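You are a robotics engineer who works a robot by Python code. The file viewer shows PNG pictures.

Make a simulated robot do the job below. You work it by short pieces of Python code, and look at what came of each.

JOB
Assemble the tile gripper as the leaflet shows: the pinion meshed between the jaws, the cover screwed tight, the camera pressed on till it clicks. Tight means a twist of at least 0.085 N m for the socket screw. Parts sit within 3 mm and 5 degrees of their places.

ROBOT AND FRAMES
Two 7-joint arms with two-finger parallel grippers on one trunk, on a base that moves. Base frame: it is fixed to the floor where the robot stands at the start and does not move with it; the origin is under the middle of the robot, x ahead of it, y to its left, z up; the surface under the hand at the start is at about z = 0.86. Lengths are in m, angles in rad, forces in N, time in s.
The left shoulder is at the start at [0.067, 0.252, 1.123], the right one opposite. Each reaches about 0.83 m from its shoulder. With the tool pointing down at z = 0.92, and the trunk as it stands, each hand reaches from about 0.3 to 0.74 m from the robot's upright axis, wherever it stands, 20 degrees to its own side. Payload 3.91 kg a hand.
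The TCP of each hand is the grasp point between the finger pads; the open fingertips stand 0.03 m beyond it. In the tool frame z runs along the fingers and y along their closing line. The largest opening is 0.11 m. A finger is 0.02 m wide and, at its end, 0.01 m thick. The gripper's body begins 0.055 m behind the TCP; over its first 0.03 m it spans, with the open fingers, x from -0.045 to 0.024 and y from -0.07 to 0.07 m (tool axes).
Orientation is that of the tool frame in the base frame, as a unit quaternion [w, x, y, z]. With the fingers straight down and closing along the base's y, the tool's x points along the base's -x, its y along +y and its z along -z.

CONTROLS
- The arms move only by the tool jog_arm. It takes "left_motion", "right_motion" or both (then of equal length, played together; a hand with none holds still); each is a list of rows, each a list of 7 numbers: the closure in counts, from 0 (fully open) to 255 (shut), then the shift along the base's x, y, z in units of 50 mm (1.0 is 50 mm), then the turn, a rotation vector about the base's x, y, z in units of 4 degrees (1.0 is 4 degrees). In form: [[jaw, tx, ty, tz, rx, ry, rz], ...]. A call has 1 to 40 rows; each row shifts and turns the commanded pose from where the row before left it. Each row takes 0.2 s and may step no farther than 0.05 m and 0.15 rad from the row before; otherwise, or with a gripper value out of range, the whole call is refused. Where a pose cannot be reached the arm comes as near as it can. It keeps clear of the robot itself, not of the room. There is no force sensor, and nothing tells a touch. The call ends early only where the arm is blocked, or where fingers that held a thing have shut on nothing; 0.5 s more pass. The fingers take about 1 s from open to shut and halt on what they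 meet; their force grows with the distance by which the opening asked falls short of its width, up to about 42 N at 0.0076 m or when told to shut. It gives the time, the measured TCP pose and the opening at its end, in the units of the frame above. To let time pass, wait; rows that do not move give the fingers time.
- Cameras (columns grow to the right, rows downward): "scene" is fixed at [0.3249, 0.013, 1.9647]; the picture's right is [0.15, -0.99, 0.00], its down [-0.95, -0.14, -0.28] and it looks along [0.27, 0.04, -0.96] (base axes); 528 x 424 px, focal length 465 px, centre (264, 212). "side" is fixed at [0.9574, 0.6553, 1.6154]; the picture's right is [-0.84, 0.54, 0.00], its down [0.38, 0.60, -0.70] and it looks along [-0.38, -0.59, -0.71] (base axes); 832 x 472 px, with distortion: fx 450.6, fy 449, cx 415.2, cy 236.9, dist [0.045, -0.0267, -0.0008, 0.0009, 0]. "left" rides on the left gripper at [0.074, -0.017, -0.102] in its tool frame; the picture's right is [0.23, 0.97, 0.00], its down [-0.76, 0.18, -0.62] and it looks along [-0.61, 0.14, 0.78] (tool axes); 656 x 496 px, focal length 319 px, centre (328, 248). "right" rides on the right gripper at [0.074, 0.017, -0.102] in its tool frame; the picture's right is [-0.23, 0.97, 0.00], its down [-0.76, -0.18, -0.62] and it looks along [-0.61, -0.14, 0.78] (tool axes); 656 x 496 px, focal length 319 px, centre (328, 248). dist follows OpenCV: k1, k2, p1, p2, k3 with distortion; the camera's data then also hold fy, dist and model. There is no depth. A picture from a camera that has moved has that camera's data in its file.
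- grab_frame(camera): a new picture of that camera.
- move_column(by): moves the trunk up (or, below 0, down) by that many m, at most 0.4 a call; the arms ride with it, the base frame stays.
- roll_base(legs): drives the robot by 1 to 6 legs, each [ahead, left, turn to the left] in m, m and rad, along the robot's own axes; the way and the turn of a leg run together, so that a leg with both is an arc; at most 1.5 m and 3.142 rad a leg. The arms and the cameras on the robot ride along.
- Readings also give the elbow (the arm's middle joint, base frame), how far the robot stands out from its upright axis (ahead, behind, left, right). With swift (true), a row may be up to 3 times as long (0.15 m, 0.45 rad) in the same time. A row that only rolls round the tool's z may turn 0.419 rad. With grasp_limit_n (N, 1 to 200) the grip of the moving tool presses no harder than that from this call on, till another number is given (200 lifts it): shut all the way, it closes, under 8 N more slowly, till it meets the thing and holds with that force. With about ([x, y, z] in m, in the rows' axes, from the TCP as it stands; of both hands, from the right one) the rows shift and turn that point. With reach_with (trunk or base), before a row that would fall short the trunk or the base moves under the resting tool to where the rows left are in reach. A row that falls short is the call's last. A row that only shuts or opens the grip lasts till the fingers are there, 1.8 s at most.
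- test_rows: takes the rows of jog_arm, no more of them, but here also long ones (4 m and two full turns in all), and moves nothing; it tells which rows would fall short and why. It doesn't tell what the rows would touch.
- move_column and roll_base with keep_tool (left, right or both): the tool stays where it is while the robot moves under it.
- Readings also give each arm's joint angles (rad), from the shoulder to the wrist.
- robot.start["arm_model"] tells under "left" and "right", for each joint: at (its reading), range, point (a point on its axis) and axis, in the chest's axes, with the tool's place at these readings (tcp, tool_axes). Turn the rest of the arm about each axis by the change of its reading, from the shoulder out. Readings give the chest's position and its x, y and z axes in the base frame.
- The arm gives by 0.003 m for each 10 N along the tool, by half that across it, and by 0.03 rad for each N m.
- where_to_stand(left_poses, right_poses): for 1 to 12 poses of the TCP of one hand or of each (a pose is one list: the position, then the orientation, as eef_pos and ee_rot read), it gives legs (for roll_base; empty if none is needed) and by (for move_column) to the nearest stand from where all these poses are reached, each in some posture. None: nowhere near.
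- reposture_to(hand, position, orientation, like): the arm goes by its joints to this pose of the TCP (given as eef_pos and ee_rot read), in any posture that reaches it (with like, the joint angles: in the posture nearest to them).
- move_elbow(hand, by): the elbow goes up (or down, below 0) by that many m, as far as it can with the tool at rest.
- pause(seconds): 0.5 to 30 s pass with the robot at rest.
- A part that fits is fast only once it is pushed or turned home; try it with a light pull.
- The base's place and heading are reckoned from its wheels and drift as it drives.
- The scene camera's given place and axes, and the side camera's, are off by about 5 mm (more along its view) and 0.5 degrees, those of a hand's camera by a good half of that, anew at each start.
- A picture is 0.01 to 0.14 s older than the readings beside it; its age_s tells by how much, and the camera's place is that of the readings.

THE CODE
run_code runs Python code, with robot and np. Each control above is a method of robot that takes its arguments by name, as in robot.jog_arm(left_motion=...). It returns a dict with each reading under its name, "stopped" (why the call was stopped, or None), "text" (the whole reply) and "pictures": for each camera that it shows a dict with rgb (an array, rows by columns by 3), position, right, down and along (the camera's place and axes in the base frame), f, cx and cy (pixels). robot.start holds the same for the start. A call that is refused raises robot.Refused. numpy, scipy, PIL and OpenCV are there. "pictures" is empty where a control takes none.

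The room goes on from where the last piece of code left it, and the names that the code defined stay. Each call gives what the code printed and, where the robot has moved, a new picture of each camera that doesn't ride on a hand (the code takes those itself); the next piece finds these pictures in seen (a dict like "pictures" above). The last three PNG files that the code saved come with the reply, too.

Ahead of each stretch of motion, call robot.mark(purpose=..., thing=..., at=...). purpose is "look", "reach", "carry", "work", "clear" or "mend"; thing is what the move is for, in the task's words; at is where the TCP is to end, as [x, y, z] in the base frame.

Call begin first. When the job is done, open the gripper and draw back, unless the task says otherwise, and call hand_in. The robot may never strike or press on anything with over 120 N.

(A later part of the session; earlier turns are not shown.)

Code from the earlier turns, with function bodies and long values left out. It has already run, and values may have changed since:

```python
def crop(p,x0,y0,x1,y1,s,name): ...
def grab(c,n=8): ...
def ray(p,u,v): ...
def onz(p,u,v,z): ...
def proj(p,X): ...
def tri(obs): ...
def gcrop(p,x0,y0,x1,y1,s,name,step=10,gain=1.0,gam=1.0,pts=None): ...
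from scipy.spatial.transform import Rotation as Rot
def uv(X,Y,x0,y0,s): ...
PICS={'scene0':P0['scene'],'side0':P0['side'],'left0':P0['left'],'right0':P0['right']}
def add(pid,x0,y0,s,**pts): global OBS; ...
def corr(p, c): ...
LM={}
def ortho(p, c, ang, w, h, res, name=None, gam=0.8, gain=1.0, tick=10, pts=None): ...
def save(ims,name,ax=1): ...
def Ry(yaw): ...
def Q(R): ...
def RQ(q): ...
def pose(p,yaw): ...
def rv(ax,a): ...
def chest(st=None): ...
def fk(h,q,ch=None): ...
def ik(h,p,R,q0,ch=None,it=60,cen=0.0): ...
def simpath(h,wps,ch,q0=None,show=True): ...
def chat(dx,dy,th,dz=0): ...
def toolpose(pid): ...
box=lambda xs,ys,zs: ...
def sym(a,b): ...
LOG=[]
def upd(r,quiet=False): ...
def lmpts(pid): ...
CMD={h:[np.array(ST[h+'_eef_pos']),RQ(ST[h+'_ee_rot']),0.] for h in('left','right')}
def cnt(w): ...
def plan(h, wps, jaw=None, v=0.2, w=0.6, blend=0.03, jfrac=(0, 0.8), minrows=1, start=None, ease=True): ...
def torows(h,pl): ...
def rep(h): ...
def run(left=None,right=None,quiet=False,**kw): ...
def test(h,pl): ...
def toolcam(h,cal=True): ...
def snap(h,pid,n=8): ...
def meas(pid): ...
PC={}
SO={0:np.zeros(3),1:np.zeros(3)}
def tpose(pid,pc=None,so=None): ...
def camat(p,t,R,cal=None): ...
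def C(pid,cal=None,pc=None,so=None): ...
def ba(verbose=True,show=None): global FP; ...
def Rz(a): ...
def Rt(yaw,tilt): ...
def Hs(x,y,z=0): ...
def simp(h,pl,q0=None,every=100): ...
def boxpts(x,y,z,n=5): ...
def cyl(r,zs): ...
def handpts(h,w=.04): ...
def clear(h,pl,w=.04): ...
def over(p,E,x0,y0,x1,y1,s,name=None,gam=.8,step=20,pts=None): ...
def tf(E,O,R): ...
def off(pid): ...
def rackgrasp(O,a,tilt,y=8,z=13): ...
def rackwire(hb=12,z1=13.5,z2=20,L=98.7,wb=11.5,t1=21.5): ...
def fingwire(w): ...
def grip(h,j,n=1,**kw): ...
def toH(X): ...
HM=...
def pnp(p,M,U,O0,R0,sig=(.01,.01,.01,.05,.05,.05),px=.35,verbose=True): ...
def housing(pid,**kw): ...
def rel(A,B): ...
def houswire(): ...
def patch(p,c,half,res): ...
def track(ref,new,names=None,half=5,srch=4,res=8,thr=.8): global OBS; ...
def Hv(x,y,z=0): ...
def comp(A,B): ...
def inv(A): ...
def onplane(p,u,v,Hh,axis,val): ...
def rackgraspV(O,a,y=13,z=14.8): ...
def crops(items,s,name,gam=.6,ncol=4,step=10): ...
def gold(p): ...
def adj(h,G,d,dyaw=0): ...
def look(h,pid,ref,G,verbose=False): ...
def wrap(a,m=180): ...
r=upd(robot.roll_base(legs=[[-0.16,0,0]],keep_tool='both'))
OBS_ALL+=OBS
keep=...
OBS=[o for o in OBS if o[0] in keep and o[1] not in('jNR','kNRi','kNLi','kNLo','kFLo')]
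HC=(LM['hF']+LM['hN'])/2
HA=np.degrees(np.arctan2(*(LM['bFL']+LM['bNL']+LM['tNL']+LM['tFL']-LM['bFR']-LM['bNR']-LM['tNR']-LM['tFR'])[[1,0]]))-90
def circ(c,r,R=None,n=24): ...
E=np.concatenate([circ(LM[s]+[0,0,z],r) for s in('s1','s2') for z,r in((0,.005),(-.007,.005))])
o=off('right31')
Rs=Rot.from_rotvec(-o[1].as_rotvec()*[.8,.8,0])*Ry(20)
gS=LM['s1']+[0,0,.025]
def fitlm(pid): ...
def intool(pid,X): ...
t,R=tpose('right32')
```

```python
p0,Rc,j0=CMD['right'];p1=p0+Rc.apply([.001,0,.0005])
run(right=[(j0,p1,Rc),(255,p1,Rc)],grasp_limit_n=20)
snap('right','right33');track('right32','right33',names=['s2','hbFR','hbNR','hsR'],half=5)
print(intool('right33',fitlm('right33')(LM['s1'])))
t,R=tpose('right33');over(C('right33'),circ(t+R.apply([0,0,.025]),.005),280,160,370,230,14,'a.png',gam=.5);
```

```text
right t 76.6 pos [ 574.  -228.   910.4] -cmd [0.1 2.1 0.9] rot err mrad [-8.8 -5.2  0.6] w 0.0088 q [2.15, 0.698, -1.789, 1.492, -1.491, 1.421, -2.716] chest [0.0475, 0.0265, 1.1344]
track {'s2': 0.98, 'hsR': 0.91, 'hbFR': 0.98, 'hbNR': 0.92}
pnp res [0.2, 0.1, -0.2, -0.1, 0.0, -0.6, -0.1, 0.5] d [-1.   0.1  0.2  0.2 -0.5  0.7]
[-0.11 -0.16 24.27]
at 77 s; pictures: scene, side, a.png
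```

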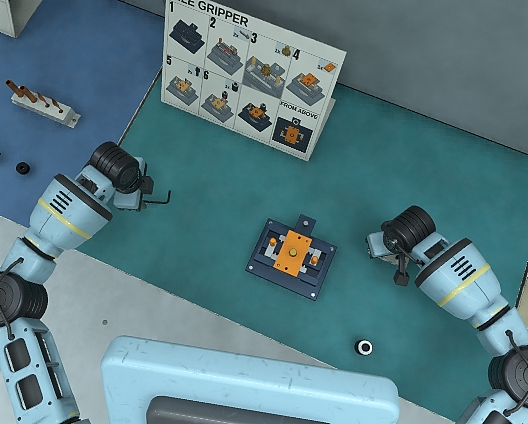

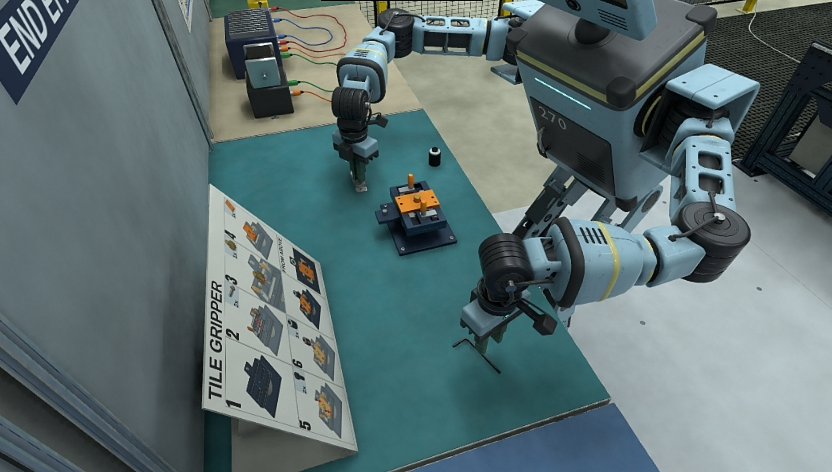

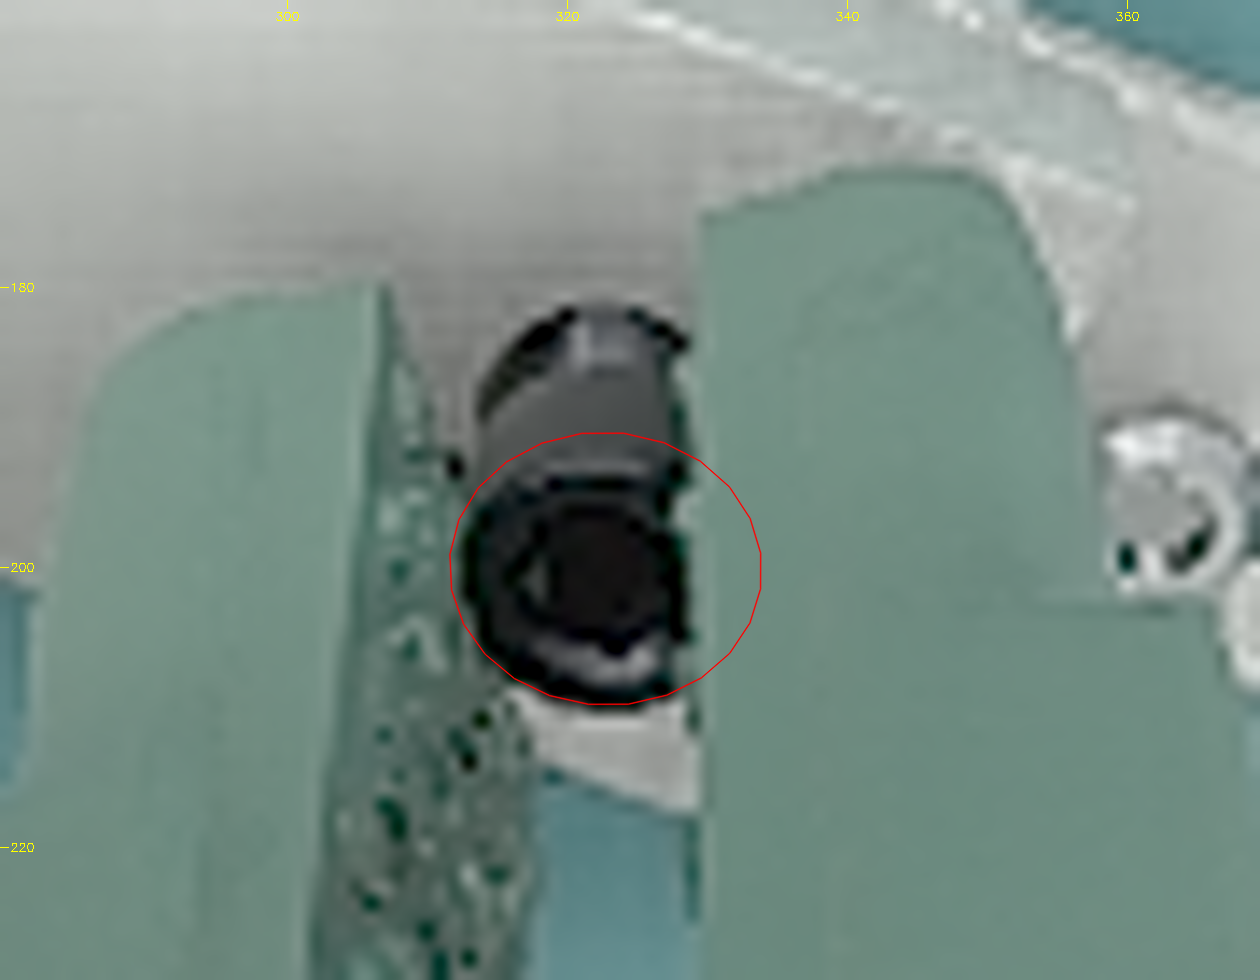

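```python
RC=Rot.from_rotvec([.006,.003,0]);OFFR=np.array([.0007,.002,.001])
def Rv(y): return RC*Ry(y)
p0,Rc,_=CMD['right'];tS=Hs(0,37.75,60)-OFFR
pl=plan('right',[(p0+[0,0,.022],Rc,.04),(p0+[0,.02,.075],Rv(25),.15),(tS+[.008,-.08,.02],Rv(36),.15),(tS+[0,0,.015],Rv(44),.15),(tS,Rv(44),.06)])
r=test('right',pl)
if 'every row' in r['text']:
    robot.mark(purpose='carry',thing='first screw',at=[float(x) for x in Hs(0,37.75,42)])
    run(right=pl)
    snap('right','right34');print(off('right34')[0])
    gcrop(PICS['right34'],130,0,510,290,4,'a.png',step=20,gam=.7,pts=lmpts('right34'))
    t,R=tpose('right34');over(C('right34'),[],290,150,360,220,14,'b.png',gam=.5);
```

```text
15 every row is in reach
right t 79.9 pos [565.3 -26.4 988.5] -cmd [-0.3  2.7 -0. ] rot err mrad [-1.5 -3.4  0.9] w 0.0087 q [2.246, 0.25, -1.695, 1.323, -1.374, 1.538, -2.855] chest [0.0463, 0.0266, 1.1321]
[-0.00023263  0.00280824 -0.00018669]
at 80 s; pictures: scene, side, a.png, b.png
```

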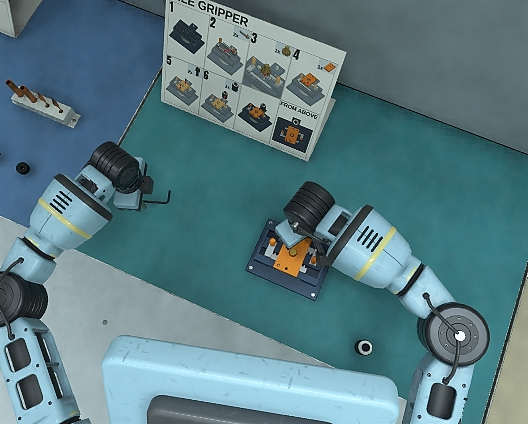

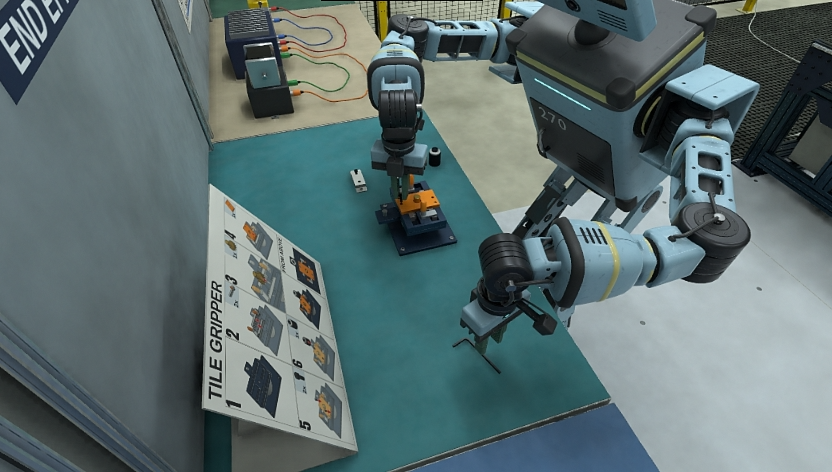

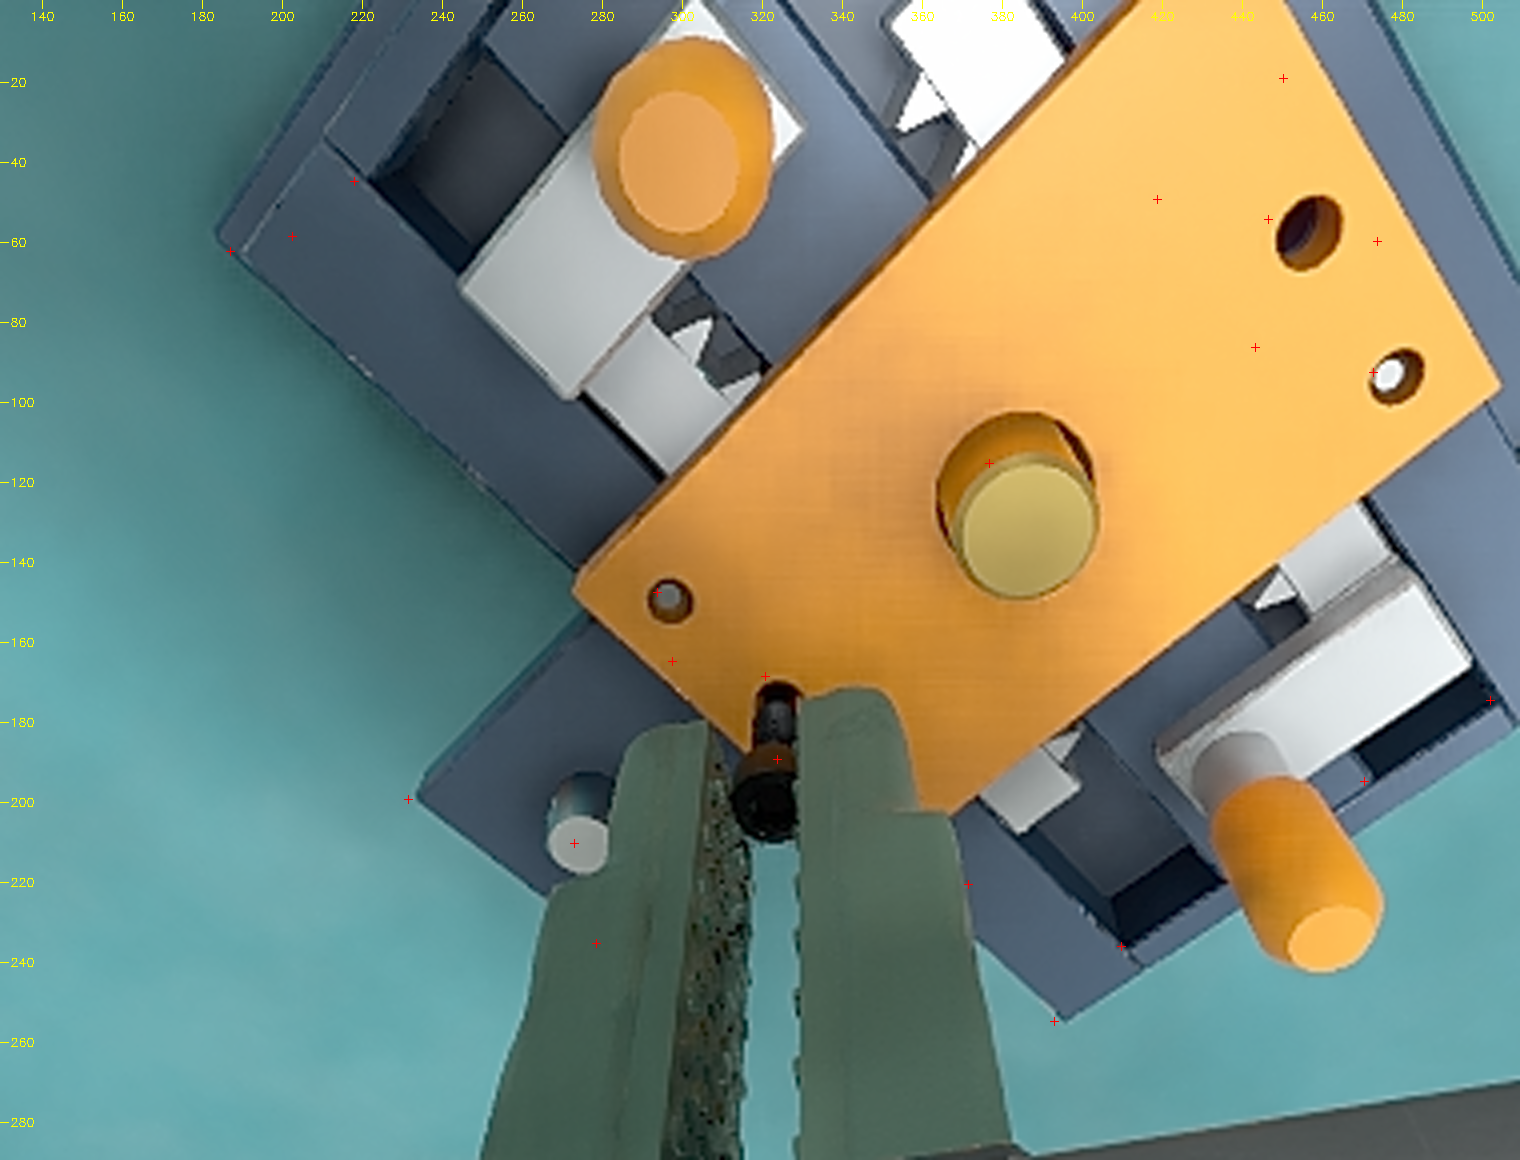

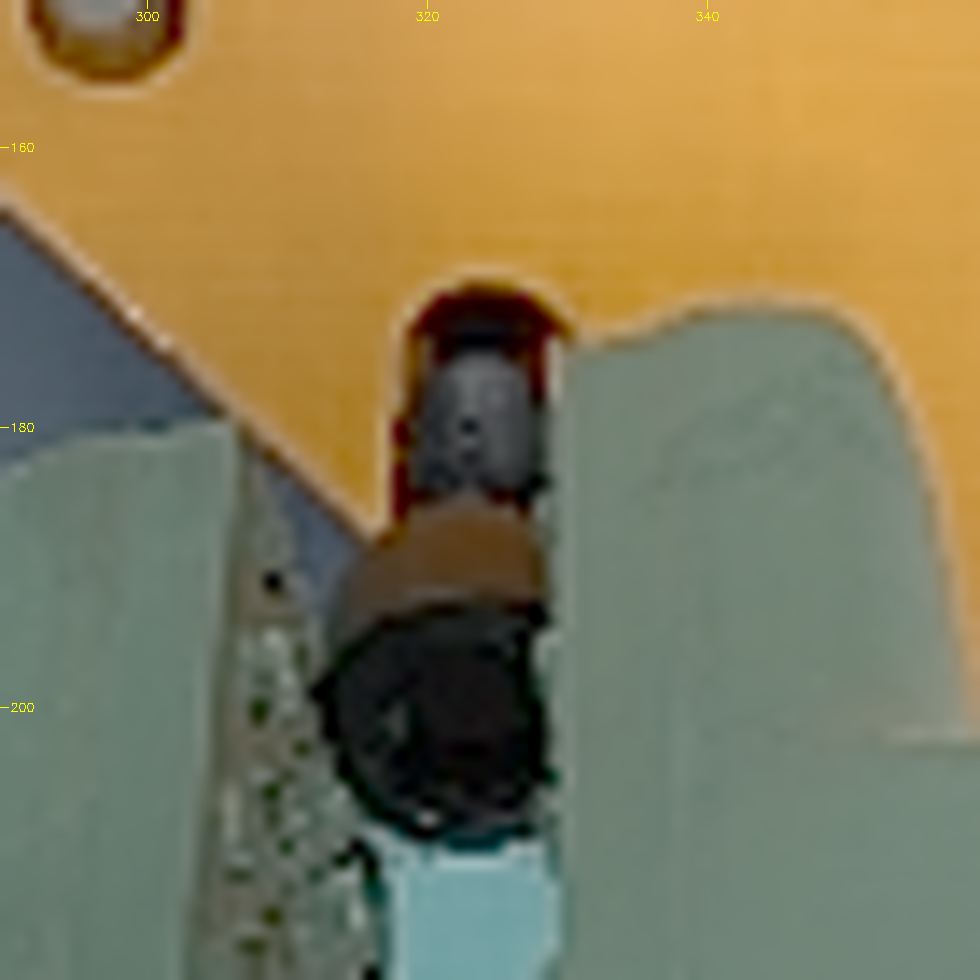

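```python
ZC=7.8
HM.update({'vdF':(18.9,37.75,ZC),'vdN':(-18.9,-37.75,ZC),'vhF':(0,37.75,ZC),'vhN':(0,-37.75,ZC),'vFR':(27.9,45.4,ZC),'vFL':(-27.9,45.4,ZC),'vNR':(27.9,-45.4,ZC),'vNL':(-27.9,-45.4,ZC)})
for n in HM:
    if n not in LM: LM[n]=Hs(*HM[n])
add('right34',130,0,4,vdF=(670,601),vhN=(1309,233),vdN=(1396,377),vFR=(572,595),vNL=(1502,386),tFR=(240,254),iFR=(369,180),tFL=(1066,1023),iFL=(1128,950),peg=(579,844),tabR=(416,799))
H_=housing('right34')
tc=toolcam('right')
def tooldepth(h,u,v,z): o,d=ray(toolcam(h),u,v);return (o+d*(z/1000-o[2])/d[2])*1000
print('head top',tooldepth('right',*uv(463,722,290,150,14),24.3),'shank end',[np.round(tooldepth('right',*uv(480,350,290,150,14),z),1) for z in(42,44,46)])
GS=(np.array([0,0,.0243]),Rot.from_euler('x',180,degrees=True))
for z in(24.3,45): print(rel(H_,comp(tpose('right34'),(np.array([0,0,z/1000]),GS[1]))))
t,R=tpose('right34')
E=np.concatenate([circ(t+R.apply([0,0,z]),r) for z,r in((.0243,.0047),(.0303,.0047),(.045,.0028))]+[circ(H_[0]+H_[1].apply(np.array(HM['vhF'])/1000),.0033)])
over(C('right34'),E,290,150,360,220,14,'b.png',gam=.5);
```

```text
pnp res [-0.1, -0.1, -0.0, 0.0, 0.1, 0.1, -0.2, -1.1, -0.5, 0.9, 0.1, -0.5, -0.8, 0.0, 0.7, -0.2, 0.1, 0.1, 1.3, 0.5, 0.3, 0.2] d [-0.9  1.5  0.6 -4.6 -0.5  0.1]
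head top [ 0.02496876 -0.05286361 24.3       ] shank end [array([ 4.2,  1.3, 42. ]), array([ 3.2,  1. , 44. ]), array([ 2.3,  0.8, 46. ])]
(array([ 0.7 , 37.89, 33.81]), array([ -0.41,   0.37, -30.65]))
(array([ 0.51, 37.83, 13.11]), array([ -0.41,   0.37, -30.65]))
at 80 s; pictures: b.png
```

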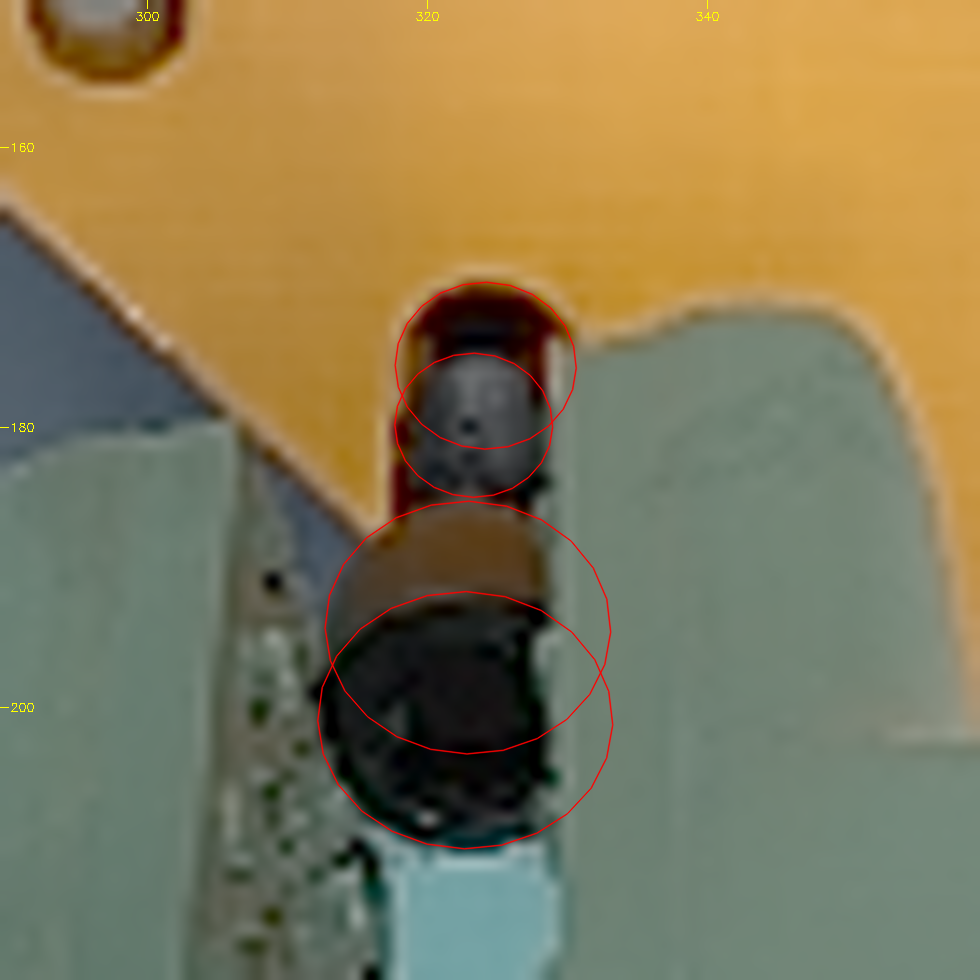

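```python
GT=(np.array([0,0,.045]),GS[1])
run(right=plan('right',[adj('right',GT,(-.45,-.05,-3)),adj('right',GT,(-.45,-.05,-8.5))],v=.012))
H_,e=look('right','right35','right34',GT)
def scr(pid,name=None,hole='vhF'):
    t,R=tpose(pid);E=np.concatenate([circ(t+R.apply([0,0,z]),r)[::2] for z,r in((.0243,.0047),)])
    return over(C(pid),E,298,160,348,220,10,name,gam=.5)
ims=[scr('right34'),scr('right35')]
if e[0][2]<5.8:
    run(right=plan('right',[adj('right',GT,(-e[0][0]*.5,(37.75-e[0][1])*.5,-e[0][2]-2.5))],v=.015))
    H_,e=look('right','right36','right35',GT);ims.append(scr('right36'))
save(ims,'a.png')
```

```text
right t 81.3 pos [566.5 -26.2 982.6] -cmd [0.9 2.5 2.6] rot err mrad [ 1.8 -6.3  0.8] w 0.0087 q [2.238, 0.248, -1.696, 1.319, -1.382, 1.529, -2.857] chest [0.046, 0.0267, 1.1322]
track {'vdF': 0.96, 'vhN': 0.99, 'vdN': 0.98, 'vFR': 0.98, 'vNL': 0.95, 'tFR': 0.83, 'iFR': 0.97, 'tFL': 0.97, 'iFL': 0.98, 'peg': 0.91, 'tabR': 1.0}
(array([-0.3 , 39.53,  8.86]), array([ -0.31,   0.5 , -30.61]))
at 81 s; pictures: scene, side, a.png
```

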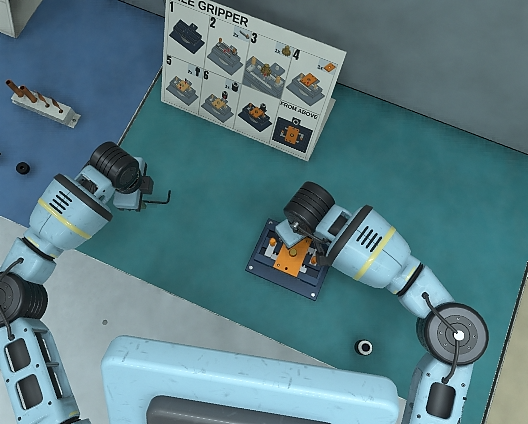

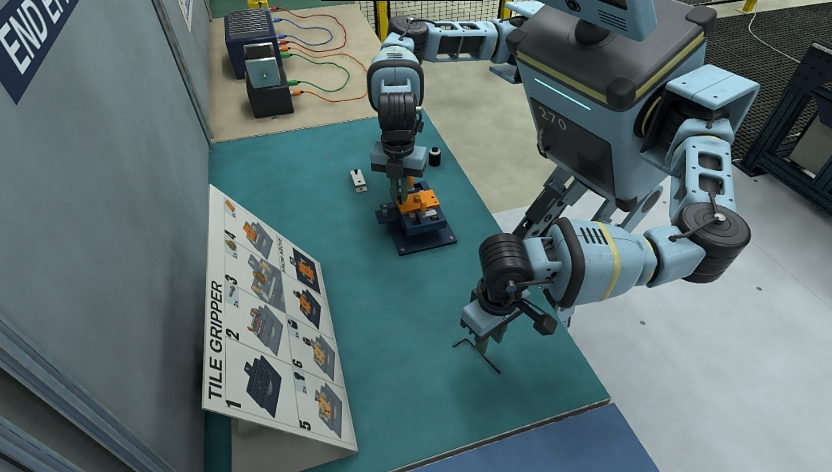

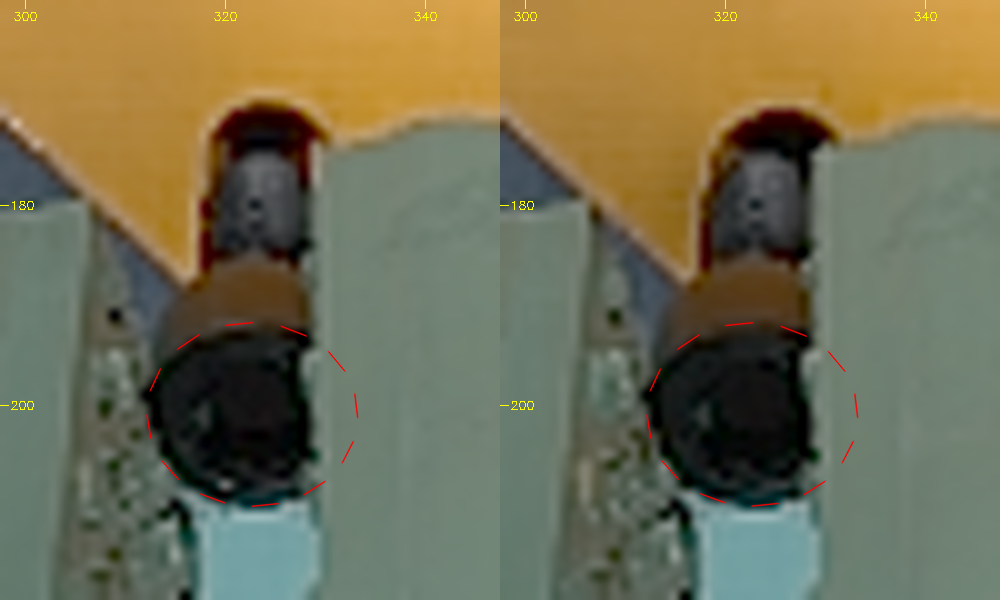

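```python
robot.mark(purpose='mend',thing='first screw',at=[float(x) for x in Hs(0,37.75,42)])
run(right=[(255,*adj('right',GT,(0,0,3.3))),(255,*adj('right',GT,(.2,-1.2,3.6)))])
H_,e=look('right','right36','right35',GT)
save([scr('right35'),scr('right36')],'a.png')
```

```text
right t 82.0 pos [565.3 -26.8 982.1] -cmd [ 0.9  1.7 -1.5] rot err mrad [ 0.3 -2.6  0.9] w 0.0087 q [2.239, 0.25, -1.696, 1.328, -1.381, 1.531, -2.85] chest [0.0462, 0.0266, 1.1321]
track {'vdF': 0.97, 'vhN': 0.99, 'vdN': 0.98, 'vFR': 0.93, 'vNL': 0.95, 'iFR': 0.96, 'tFL': 0.98, 'iFL': 0.97, 'peg': 0.78, 'tabR': 0.99}
(array([-0.13, 36.96,  8.63]), array([ -0.41,   0.29, -30.65]))
at 82 s; pictures: scene, side, a.png
```

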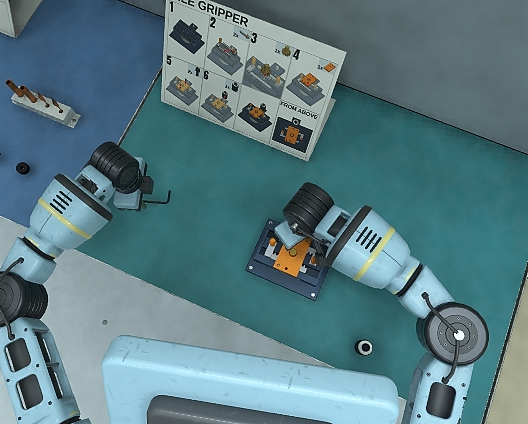

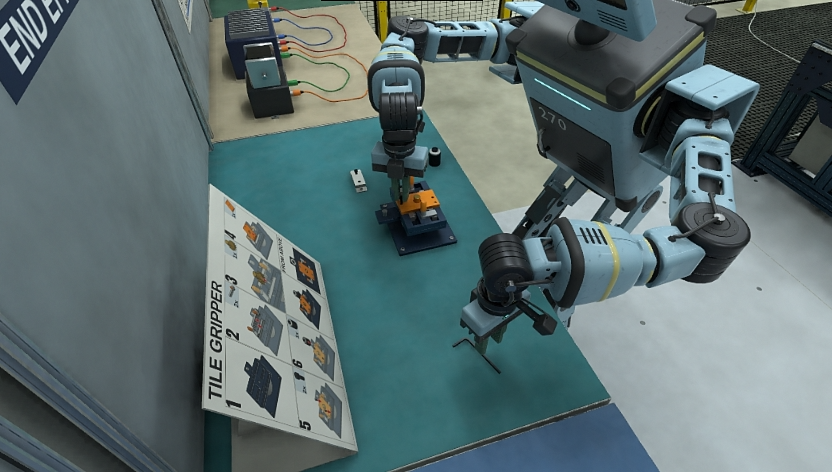

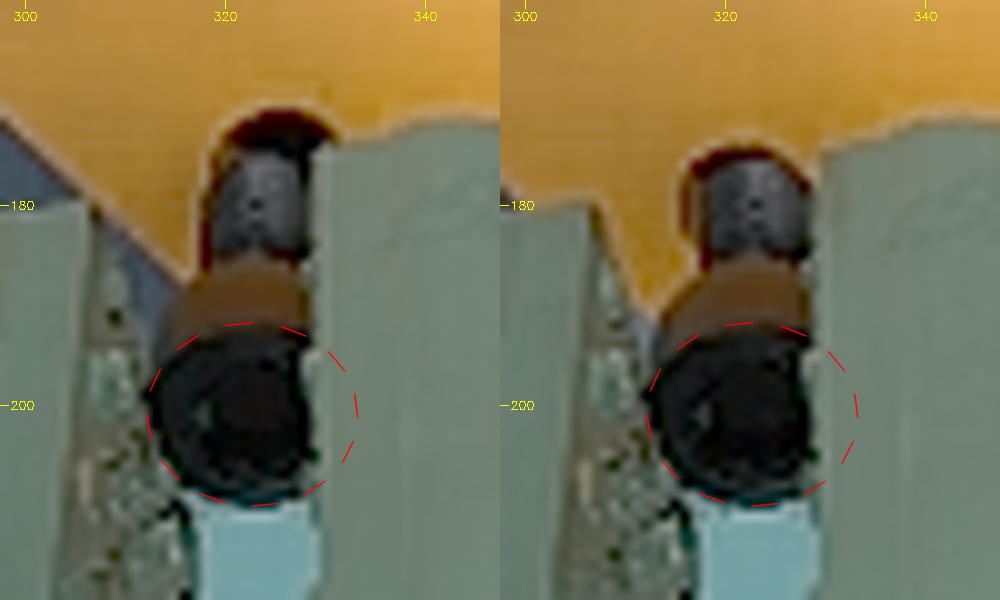

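```python
robot.mark(purpose='carry',thing='first screw',at=[float(x) for x in Hs(0,37.75,42)])
run(right=plan('right',[adj('right',GT,(.05,.25,-3.2))],v=.006))
H_,e=look('right','right37','right36',GT);ims=[scr('right36'),scr('right37')]
if e[0][2]<7.2:
    run(right=plan('right',[adj('right',GT,(0,0,-e[0][2]-2.0))],v=.015))
    H_,e=look('right','right38','right37',GT);ims.append(scr('right38'))
save(ims,'a.png')
```

```text
right t 83.3 pos [566.1 -25.5 979.6] -cmd [ 1.4  3.2 -0.8] rot err mrad [ 0.3 -2.6  0.9] w 0.0087 q [2.234, 0.248, -1.698, 1.323, -1.384, 1.529, -2.854] chest [0.0462, 0.0266, 1.1321]
track {'vdF': 0.97, 'vhN': 0.99, 'vdN': 0.99, 'vFR': 0.97, 'vNL': 0.96, 'iFR': 0.96, 'tFL': 0.96, 'iFL': 0.96, 'tabR': 0.99}
(array([-0.46, 38.11,  6.28]), array([ -0.48,   0.35, -30.64]))
right t 84.6 pos [565.3 -27.2 971.9] -cmd [ 0.6  1.5 -0.2] rot err mrad [-1.5 -3.4  0.9] w 0.0087 q [2.224, 0.251, -1.703, 1.332, -1.395, 1.517, -2.847] chest [0.0467, 0.0266, 1.1321]
track {'vdF': 0.92, 'vhN': 0.99, 'vdN': 0.98, 'vFR': 0.94, 'vNL': 0.91, 'iFR': 0.98, 'tFL': 0.97, 'iFL': 0.96, 'tabR': 0.99}
(array([ 2.000e-02,  3.809e+01, -1.790e+00]), array([ -0.34,   0.32, -30.63]))
at 85 s; pictures: scene, side, a.png
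```

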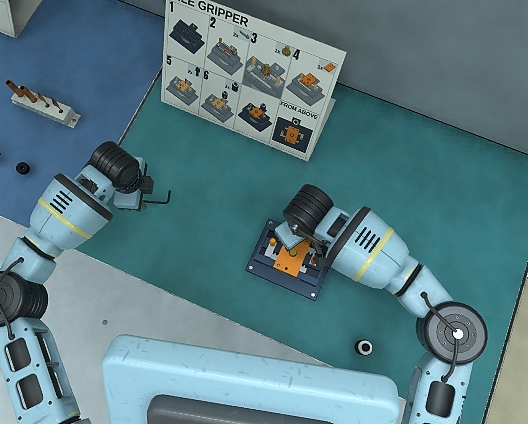

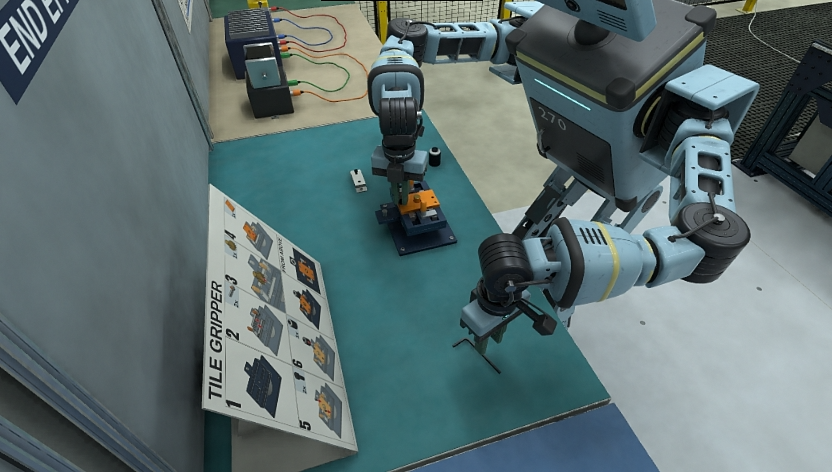

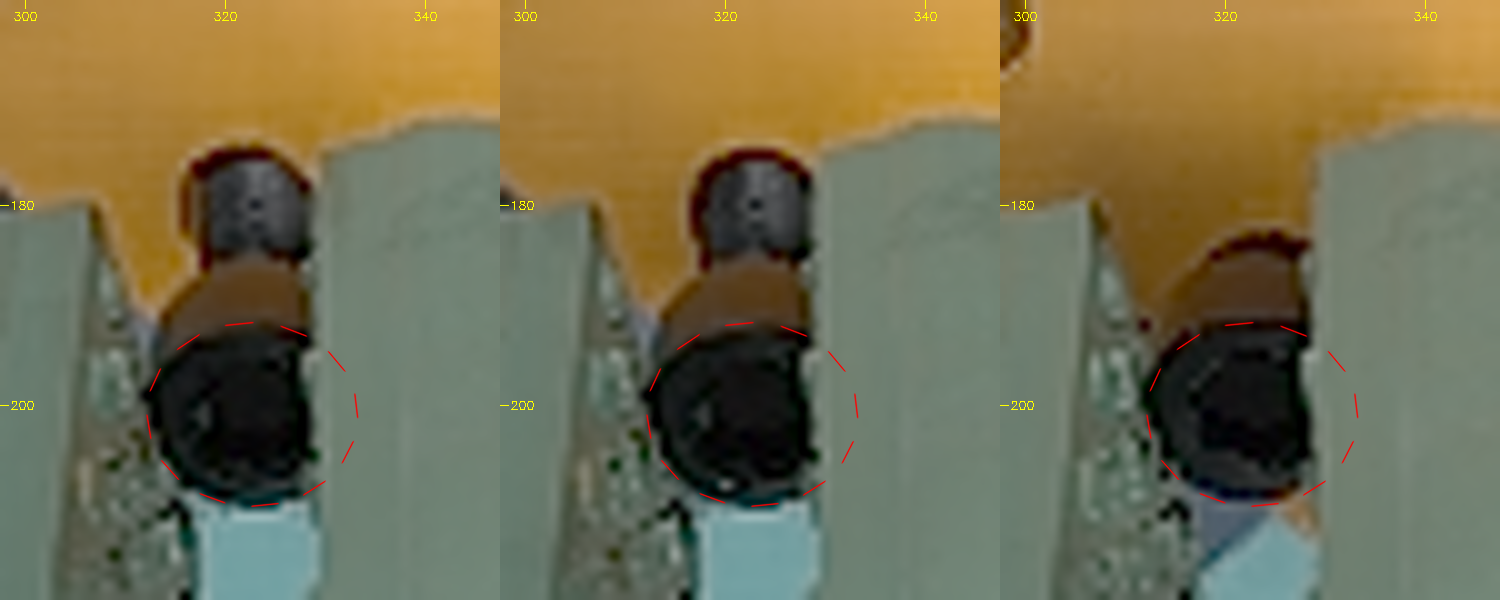

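```python
run(right=plan('right',[adj('right',GT,(0,0,-2.0))],v=.008))
H_,e=look('right','right39','right38',GT);save([scr('right37'),scr('right38'),scr('right39')],'a.png');print(LOG[-1]['text'])
```

```text
right t 85.0 pos [565.3 -27.2 971.9] -cmd [0.6 1.5 1.8] rot err mrad [ 1.1 -4.5  0.9] w 0.0087 q [2.222, 0.25, -1.703, 1.33, -1.395, 1.515, -2.848] chest [0.0459, 0.0266, 1.1322]
track {'vdF': 0.99, 'vhN': 1.0, 'vdN': 0.99, 'vFR': 0.99, 'vNL': 0.99, 'iFR': 0.99, 'tFL': 1.0, 'iFL': 1.0, 'tabR': 1.0}
(array([ 3.00e-02,  3.81e+01, -1.84e+00]), array([ -0.29,   0.41, -30.62]))
t: 85.0
left_eef_pos: [0.6148, 0.3552, 0.9278]
left_ee_rot: [0.001, 0.681, 0.732, 0.001]
left_gripper_width: 0.0289
left_joint angles: [2.019, 0.74, -1.513, 1.253, 1.532, -1.588, -0.984]
left_elbow: [0.3307, 0.4811, 1.1125]
right_eef_pos: [0.5653, -0.0272, 0.9719]
right_ee_rot: [0.002, -0.375, 0.927, 0.003]
right_gripper_width: 0.0087
right_joint angles: [2.222, 0.25, -1.703, 1.33, -1.395, 1.515, -2.848]
right_elbow: [0.3923, -0.2801, 1.173]
right joints allow a turn about the tool's z of: [6.109, -0.175]
trunk travel left (down, up): [-0.389, 0.126]
robot x, y, heading: [0.0011, 0.0257, -0.006]
stands out: [0.673, 0.296, 0.522, 0.376]
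chest position: [0.0459, 0.0266, 1.1322]
chest axes: [[0.8834, -0.0031, -0.4687], [0.0035, 1.0, 0.0], [0.4687, -0.0016, 0.8834]]
at 85 s; pictures: scene, side, a.png
```

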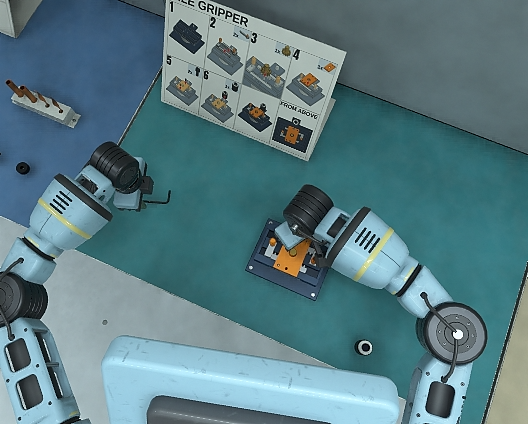

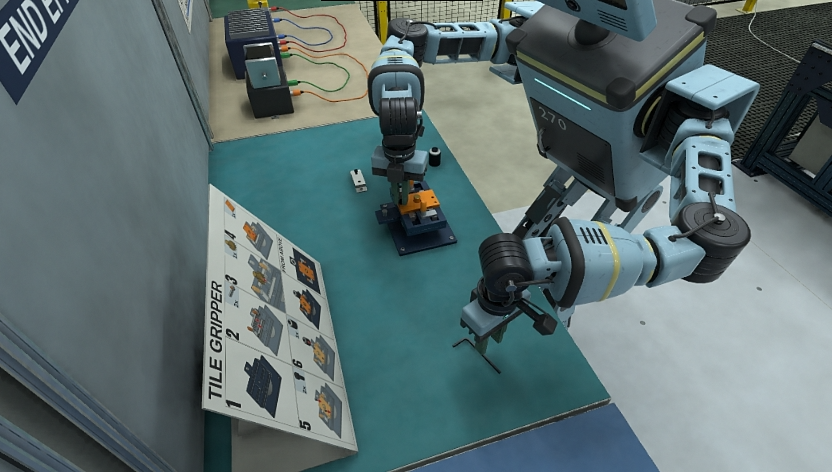

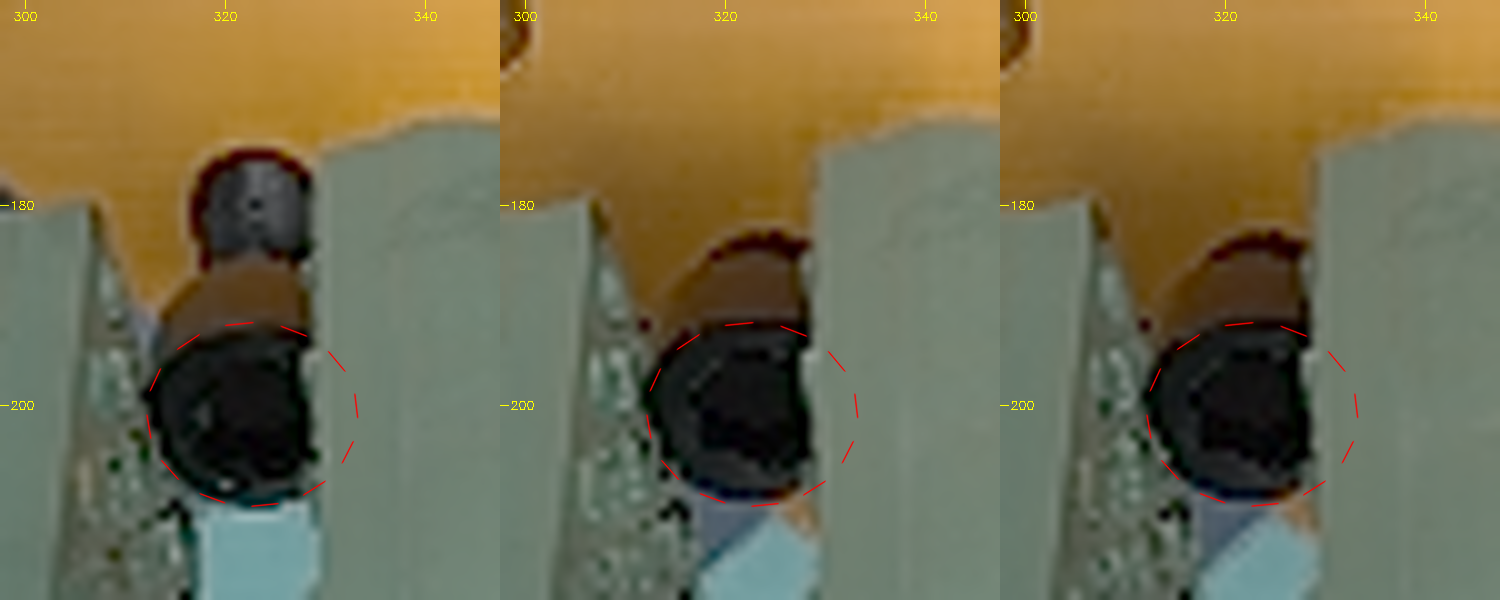

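```python
CMD['right'][1]=Rot.from_rotvec([.0001,-.0038,.0009])*CMD['right'][1];CMD['right'][0]=CMD['right'][0]+[.0007,.0022,-.0005]
def yawof(R): x=R.apply([-1,0,0]);return np.degrees(np.arctan2(x[1],x[0]))
def roll(h,deg,jaw=None,step=22.5,start=None):
    j,p,R=start or (CMD[h][2],CMD[h][0],CMD[h][1]);n=int(np.ceil(abs(deg)/step-1e-6));j=j if jaw is None else jaw
    return [(j,p,R*Rot.from_euler('z',deg*k/n,degrees=True)) for k in range(1,n+1)]
p0,Rc,_=CMD['right'];st=(255,p0,Ry(yawof(Rc)-4))
robot.mark(purpose='work',thing='first screw',at=[float(x) for x in p0])
run(right=[st]+roll('right',176,start=st))
snap('right','right40')
def hpts(pid,Hh=None):
    Hh=Hh or (HC,Rz(HA-90));return proj(C(pid),Hh[0]+Hh[1].apply(np.array([HM[n] for n in HM if n[0] in 'vti' or n=='peg'])/1000))
gcrop(PICS['right40'],110,0,530,290,4,'a.png',step=20,gam=.7,pts=hpts('right40'));save([scr('right39'),scr('right40')],'b.png')
```

```text
right t 87.3 pos [565.  -27.6 972.3] -cmd [-0.4 -1.1  2.7] rot err mrad [ 2.6 -1.1 -8.9] w 0.0088 q [2.342, 0.218, -1.913, 1.326, -1.225, 1.379, 0.264] chest [0.0453, 0.0253, 1.1345]
at 87 s; pictures: scene, side, a.png, b.png
```

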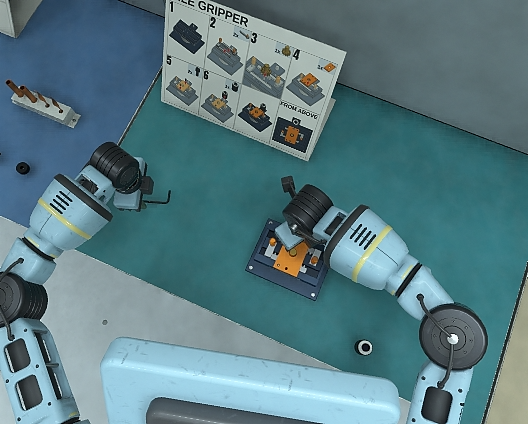

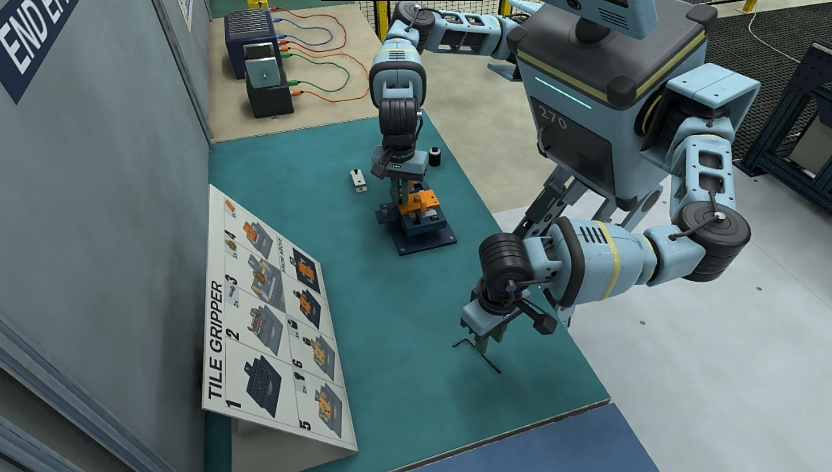

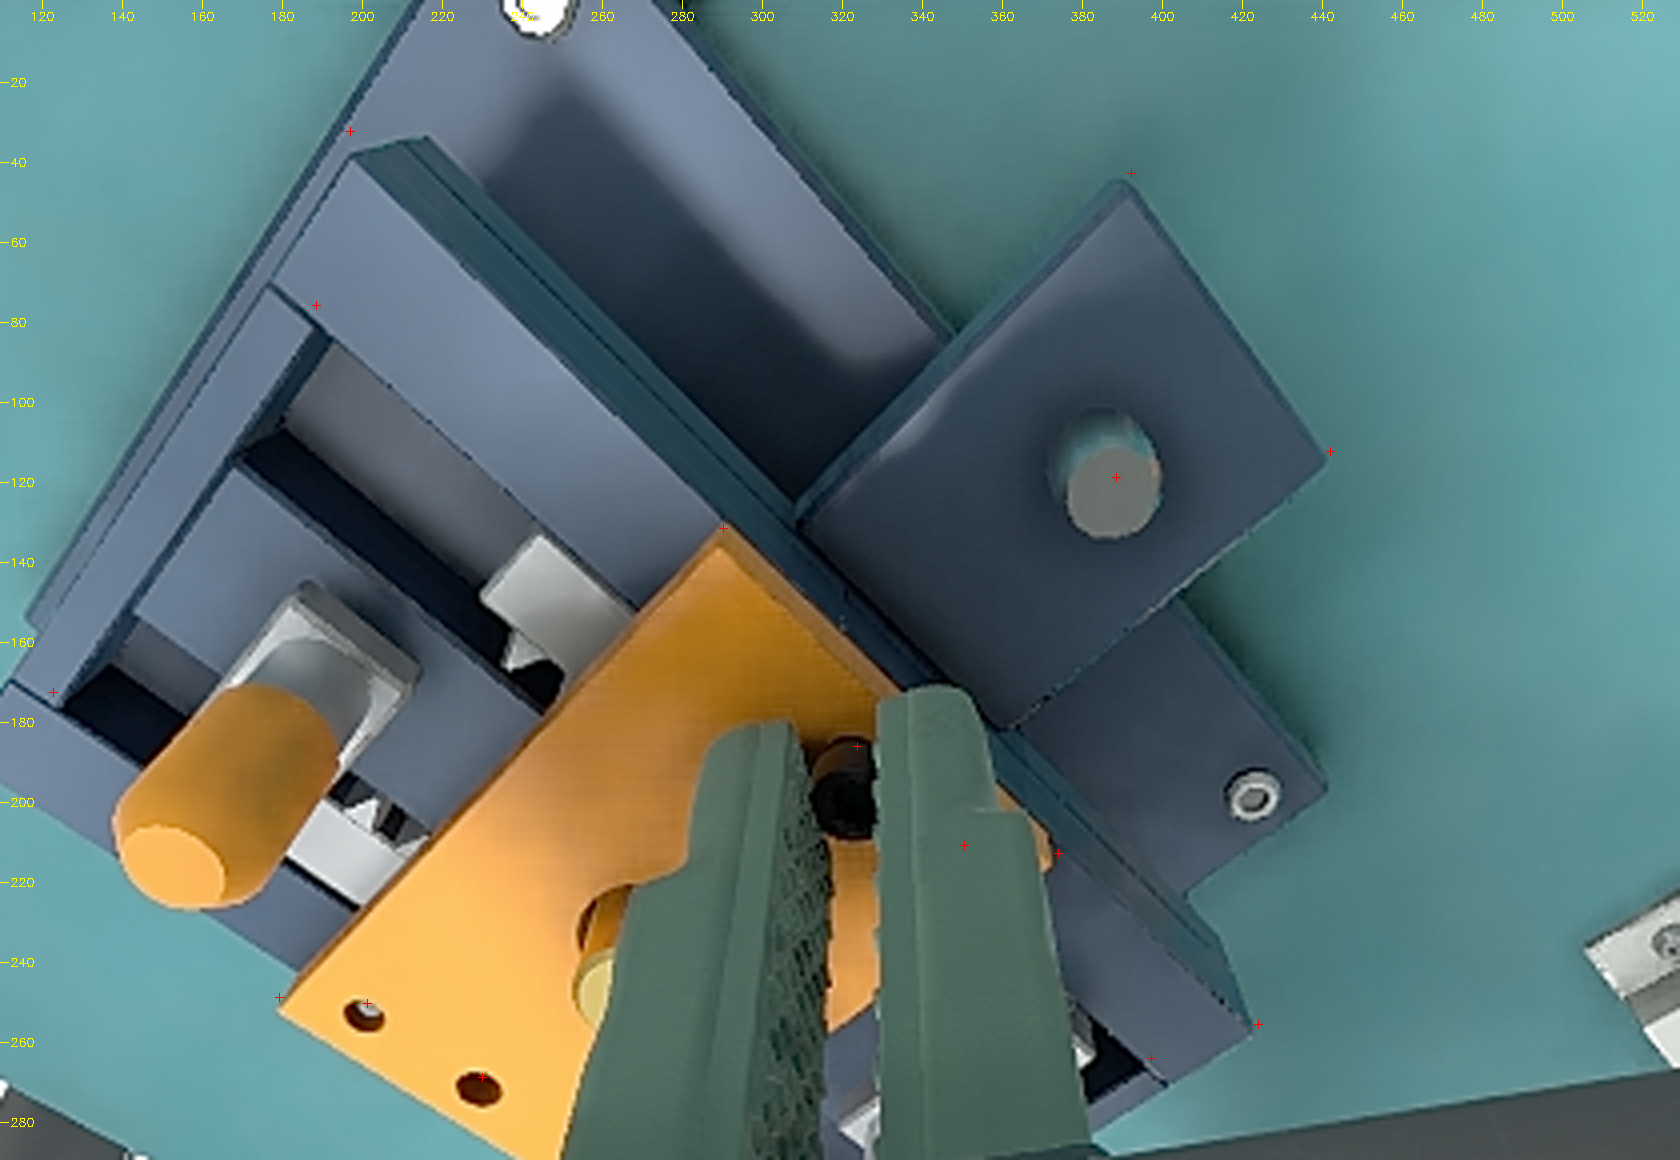

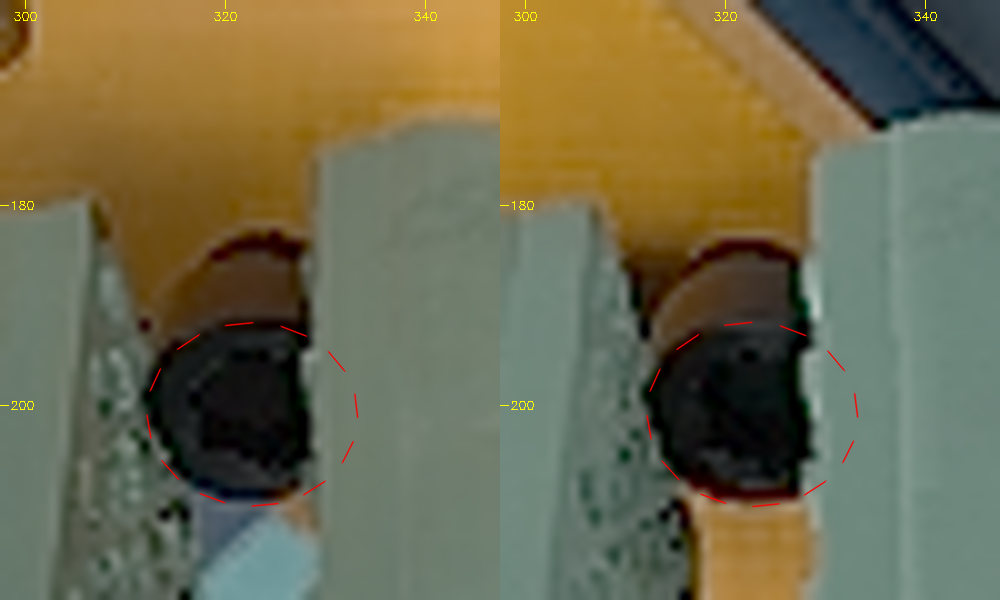

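```python
add('right40',110,0,4,tFL=(351,157),iFL=(315,323),vFL=(719,546),vNL=(275,1012),vdN=(364,1015),vhN=(479,1089),peg=(1112,492),tabL=(1128,190),tabR=(1327,463),tFR=(1255,1033),iFR=(1149,1070),bFR=(1254,799))
H_=housing('right40');print(rel(H_,comp(tpose('right40'),GT)))
for k in('right38','right39','right40'): print(np.round(toolpose(k)[0]*1000,1),PICS[k]['st']['right_eef_pos'])
```

```text
pnp res [-0.7, -1.6, -0.2, 0.1, 0.5, -0.3, 0.5, -0.5, 0.3, 0.3, 0.3, 0.2, 0.0, 0.1, -0.2, 0.2, -0.4, 0.8, 0.1, 0.5, -0.2, -0.2, 0.2, -0.2] d [-1.4 -0.5  0.9  1.3  4.2 -0.2]
(array([-0.07, 37.59, -2.53]), array([ -0.15,  -0.24, 148.9 ]))
[565.9 -25.6 972.8] [0.5653, -0.0272, 0.9719]
[565.8 -25.6 972.8] [0.5653, -0.0272, 0.9719]
[564.3 -27.6 973.1] [0.565, -0.0276, 0.9723]
at 87 s; pictures: none, as the robot has not moved
```

```python
run(right=roll('right',150))
def hset(pid,verbose=False):
    # take the housing fit as a correction of that picture's tool pose
    Hh=housing(pid,verbose=verbose);T=comp(comp((HC,Rz(HA-90)),inv(Hh)),tpose(pid));t,R=tpose(pid,np.zeros(6))
    PC[pid]=np.r_[T[0]-t,(T[1]*R.inv()).as_rotvec()]
H_,e=look('right','right41','right39',GT,True)
save([scr('right39'),scr('right40'),scr('right41')],'b.png');print(np.round(toolpose('right41')[0]*1000,1))
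gcrop(PICS['right41'],110,0,530,290,4,'a.png',step=20,gam=.7,pts=[o[2:4] for o in OBS if o[0]=='right41'])
```

```text
right t 89.2 pos [565.3 -27.1 971.9] -cmd [-0.1 -0.6  2.3] rot err mrad [ 2.8 -0.4 -5.4] w 0.0088 q [2.52, 0.127, -2.21, 1.328, -0.939, 1.192, 2.775] chest [0.0469, 0.0254, 1.1339]
track {'vdF': 0.89, 'vhN': 0.99, 'vdN': 0.92, 'vFR': 0.67, 'vNL': 0.86, 'iFR': 0.29, 'tFL': 0.31, 'iFL': 0.16, 'tabR': 0.95}
pnp res [-0.2, -0.8, 0.0, -0.2, 0.6, 0.2, -0.6, 0.3, 0.2, 0.5] d [-2.2  0.6  0.7 -5.  -0.2 -2.5]
(array([-0.4 , 37.98, -3.5 ]), array([-0.14,  0.42, -0.82]))
[563.5 -25.7 971.7]
at 89 s; pictures: scene, side, b.png, a.png
```

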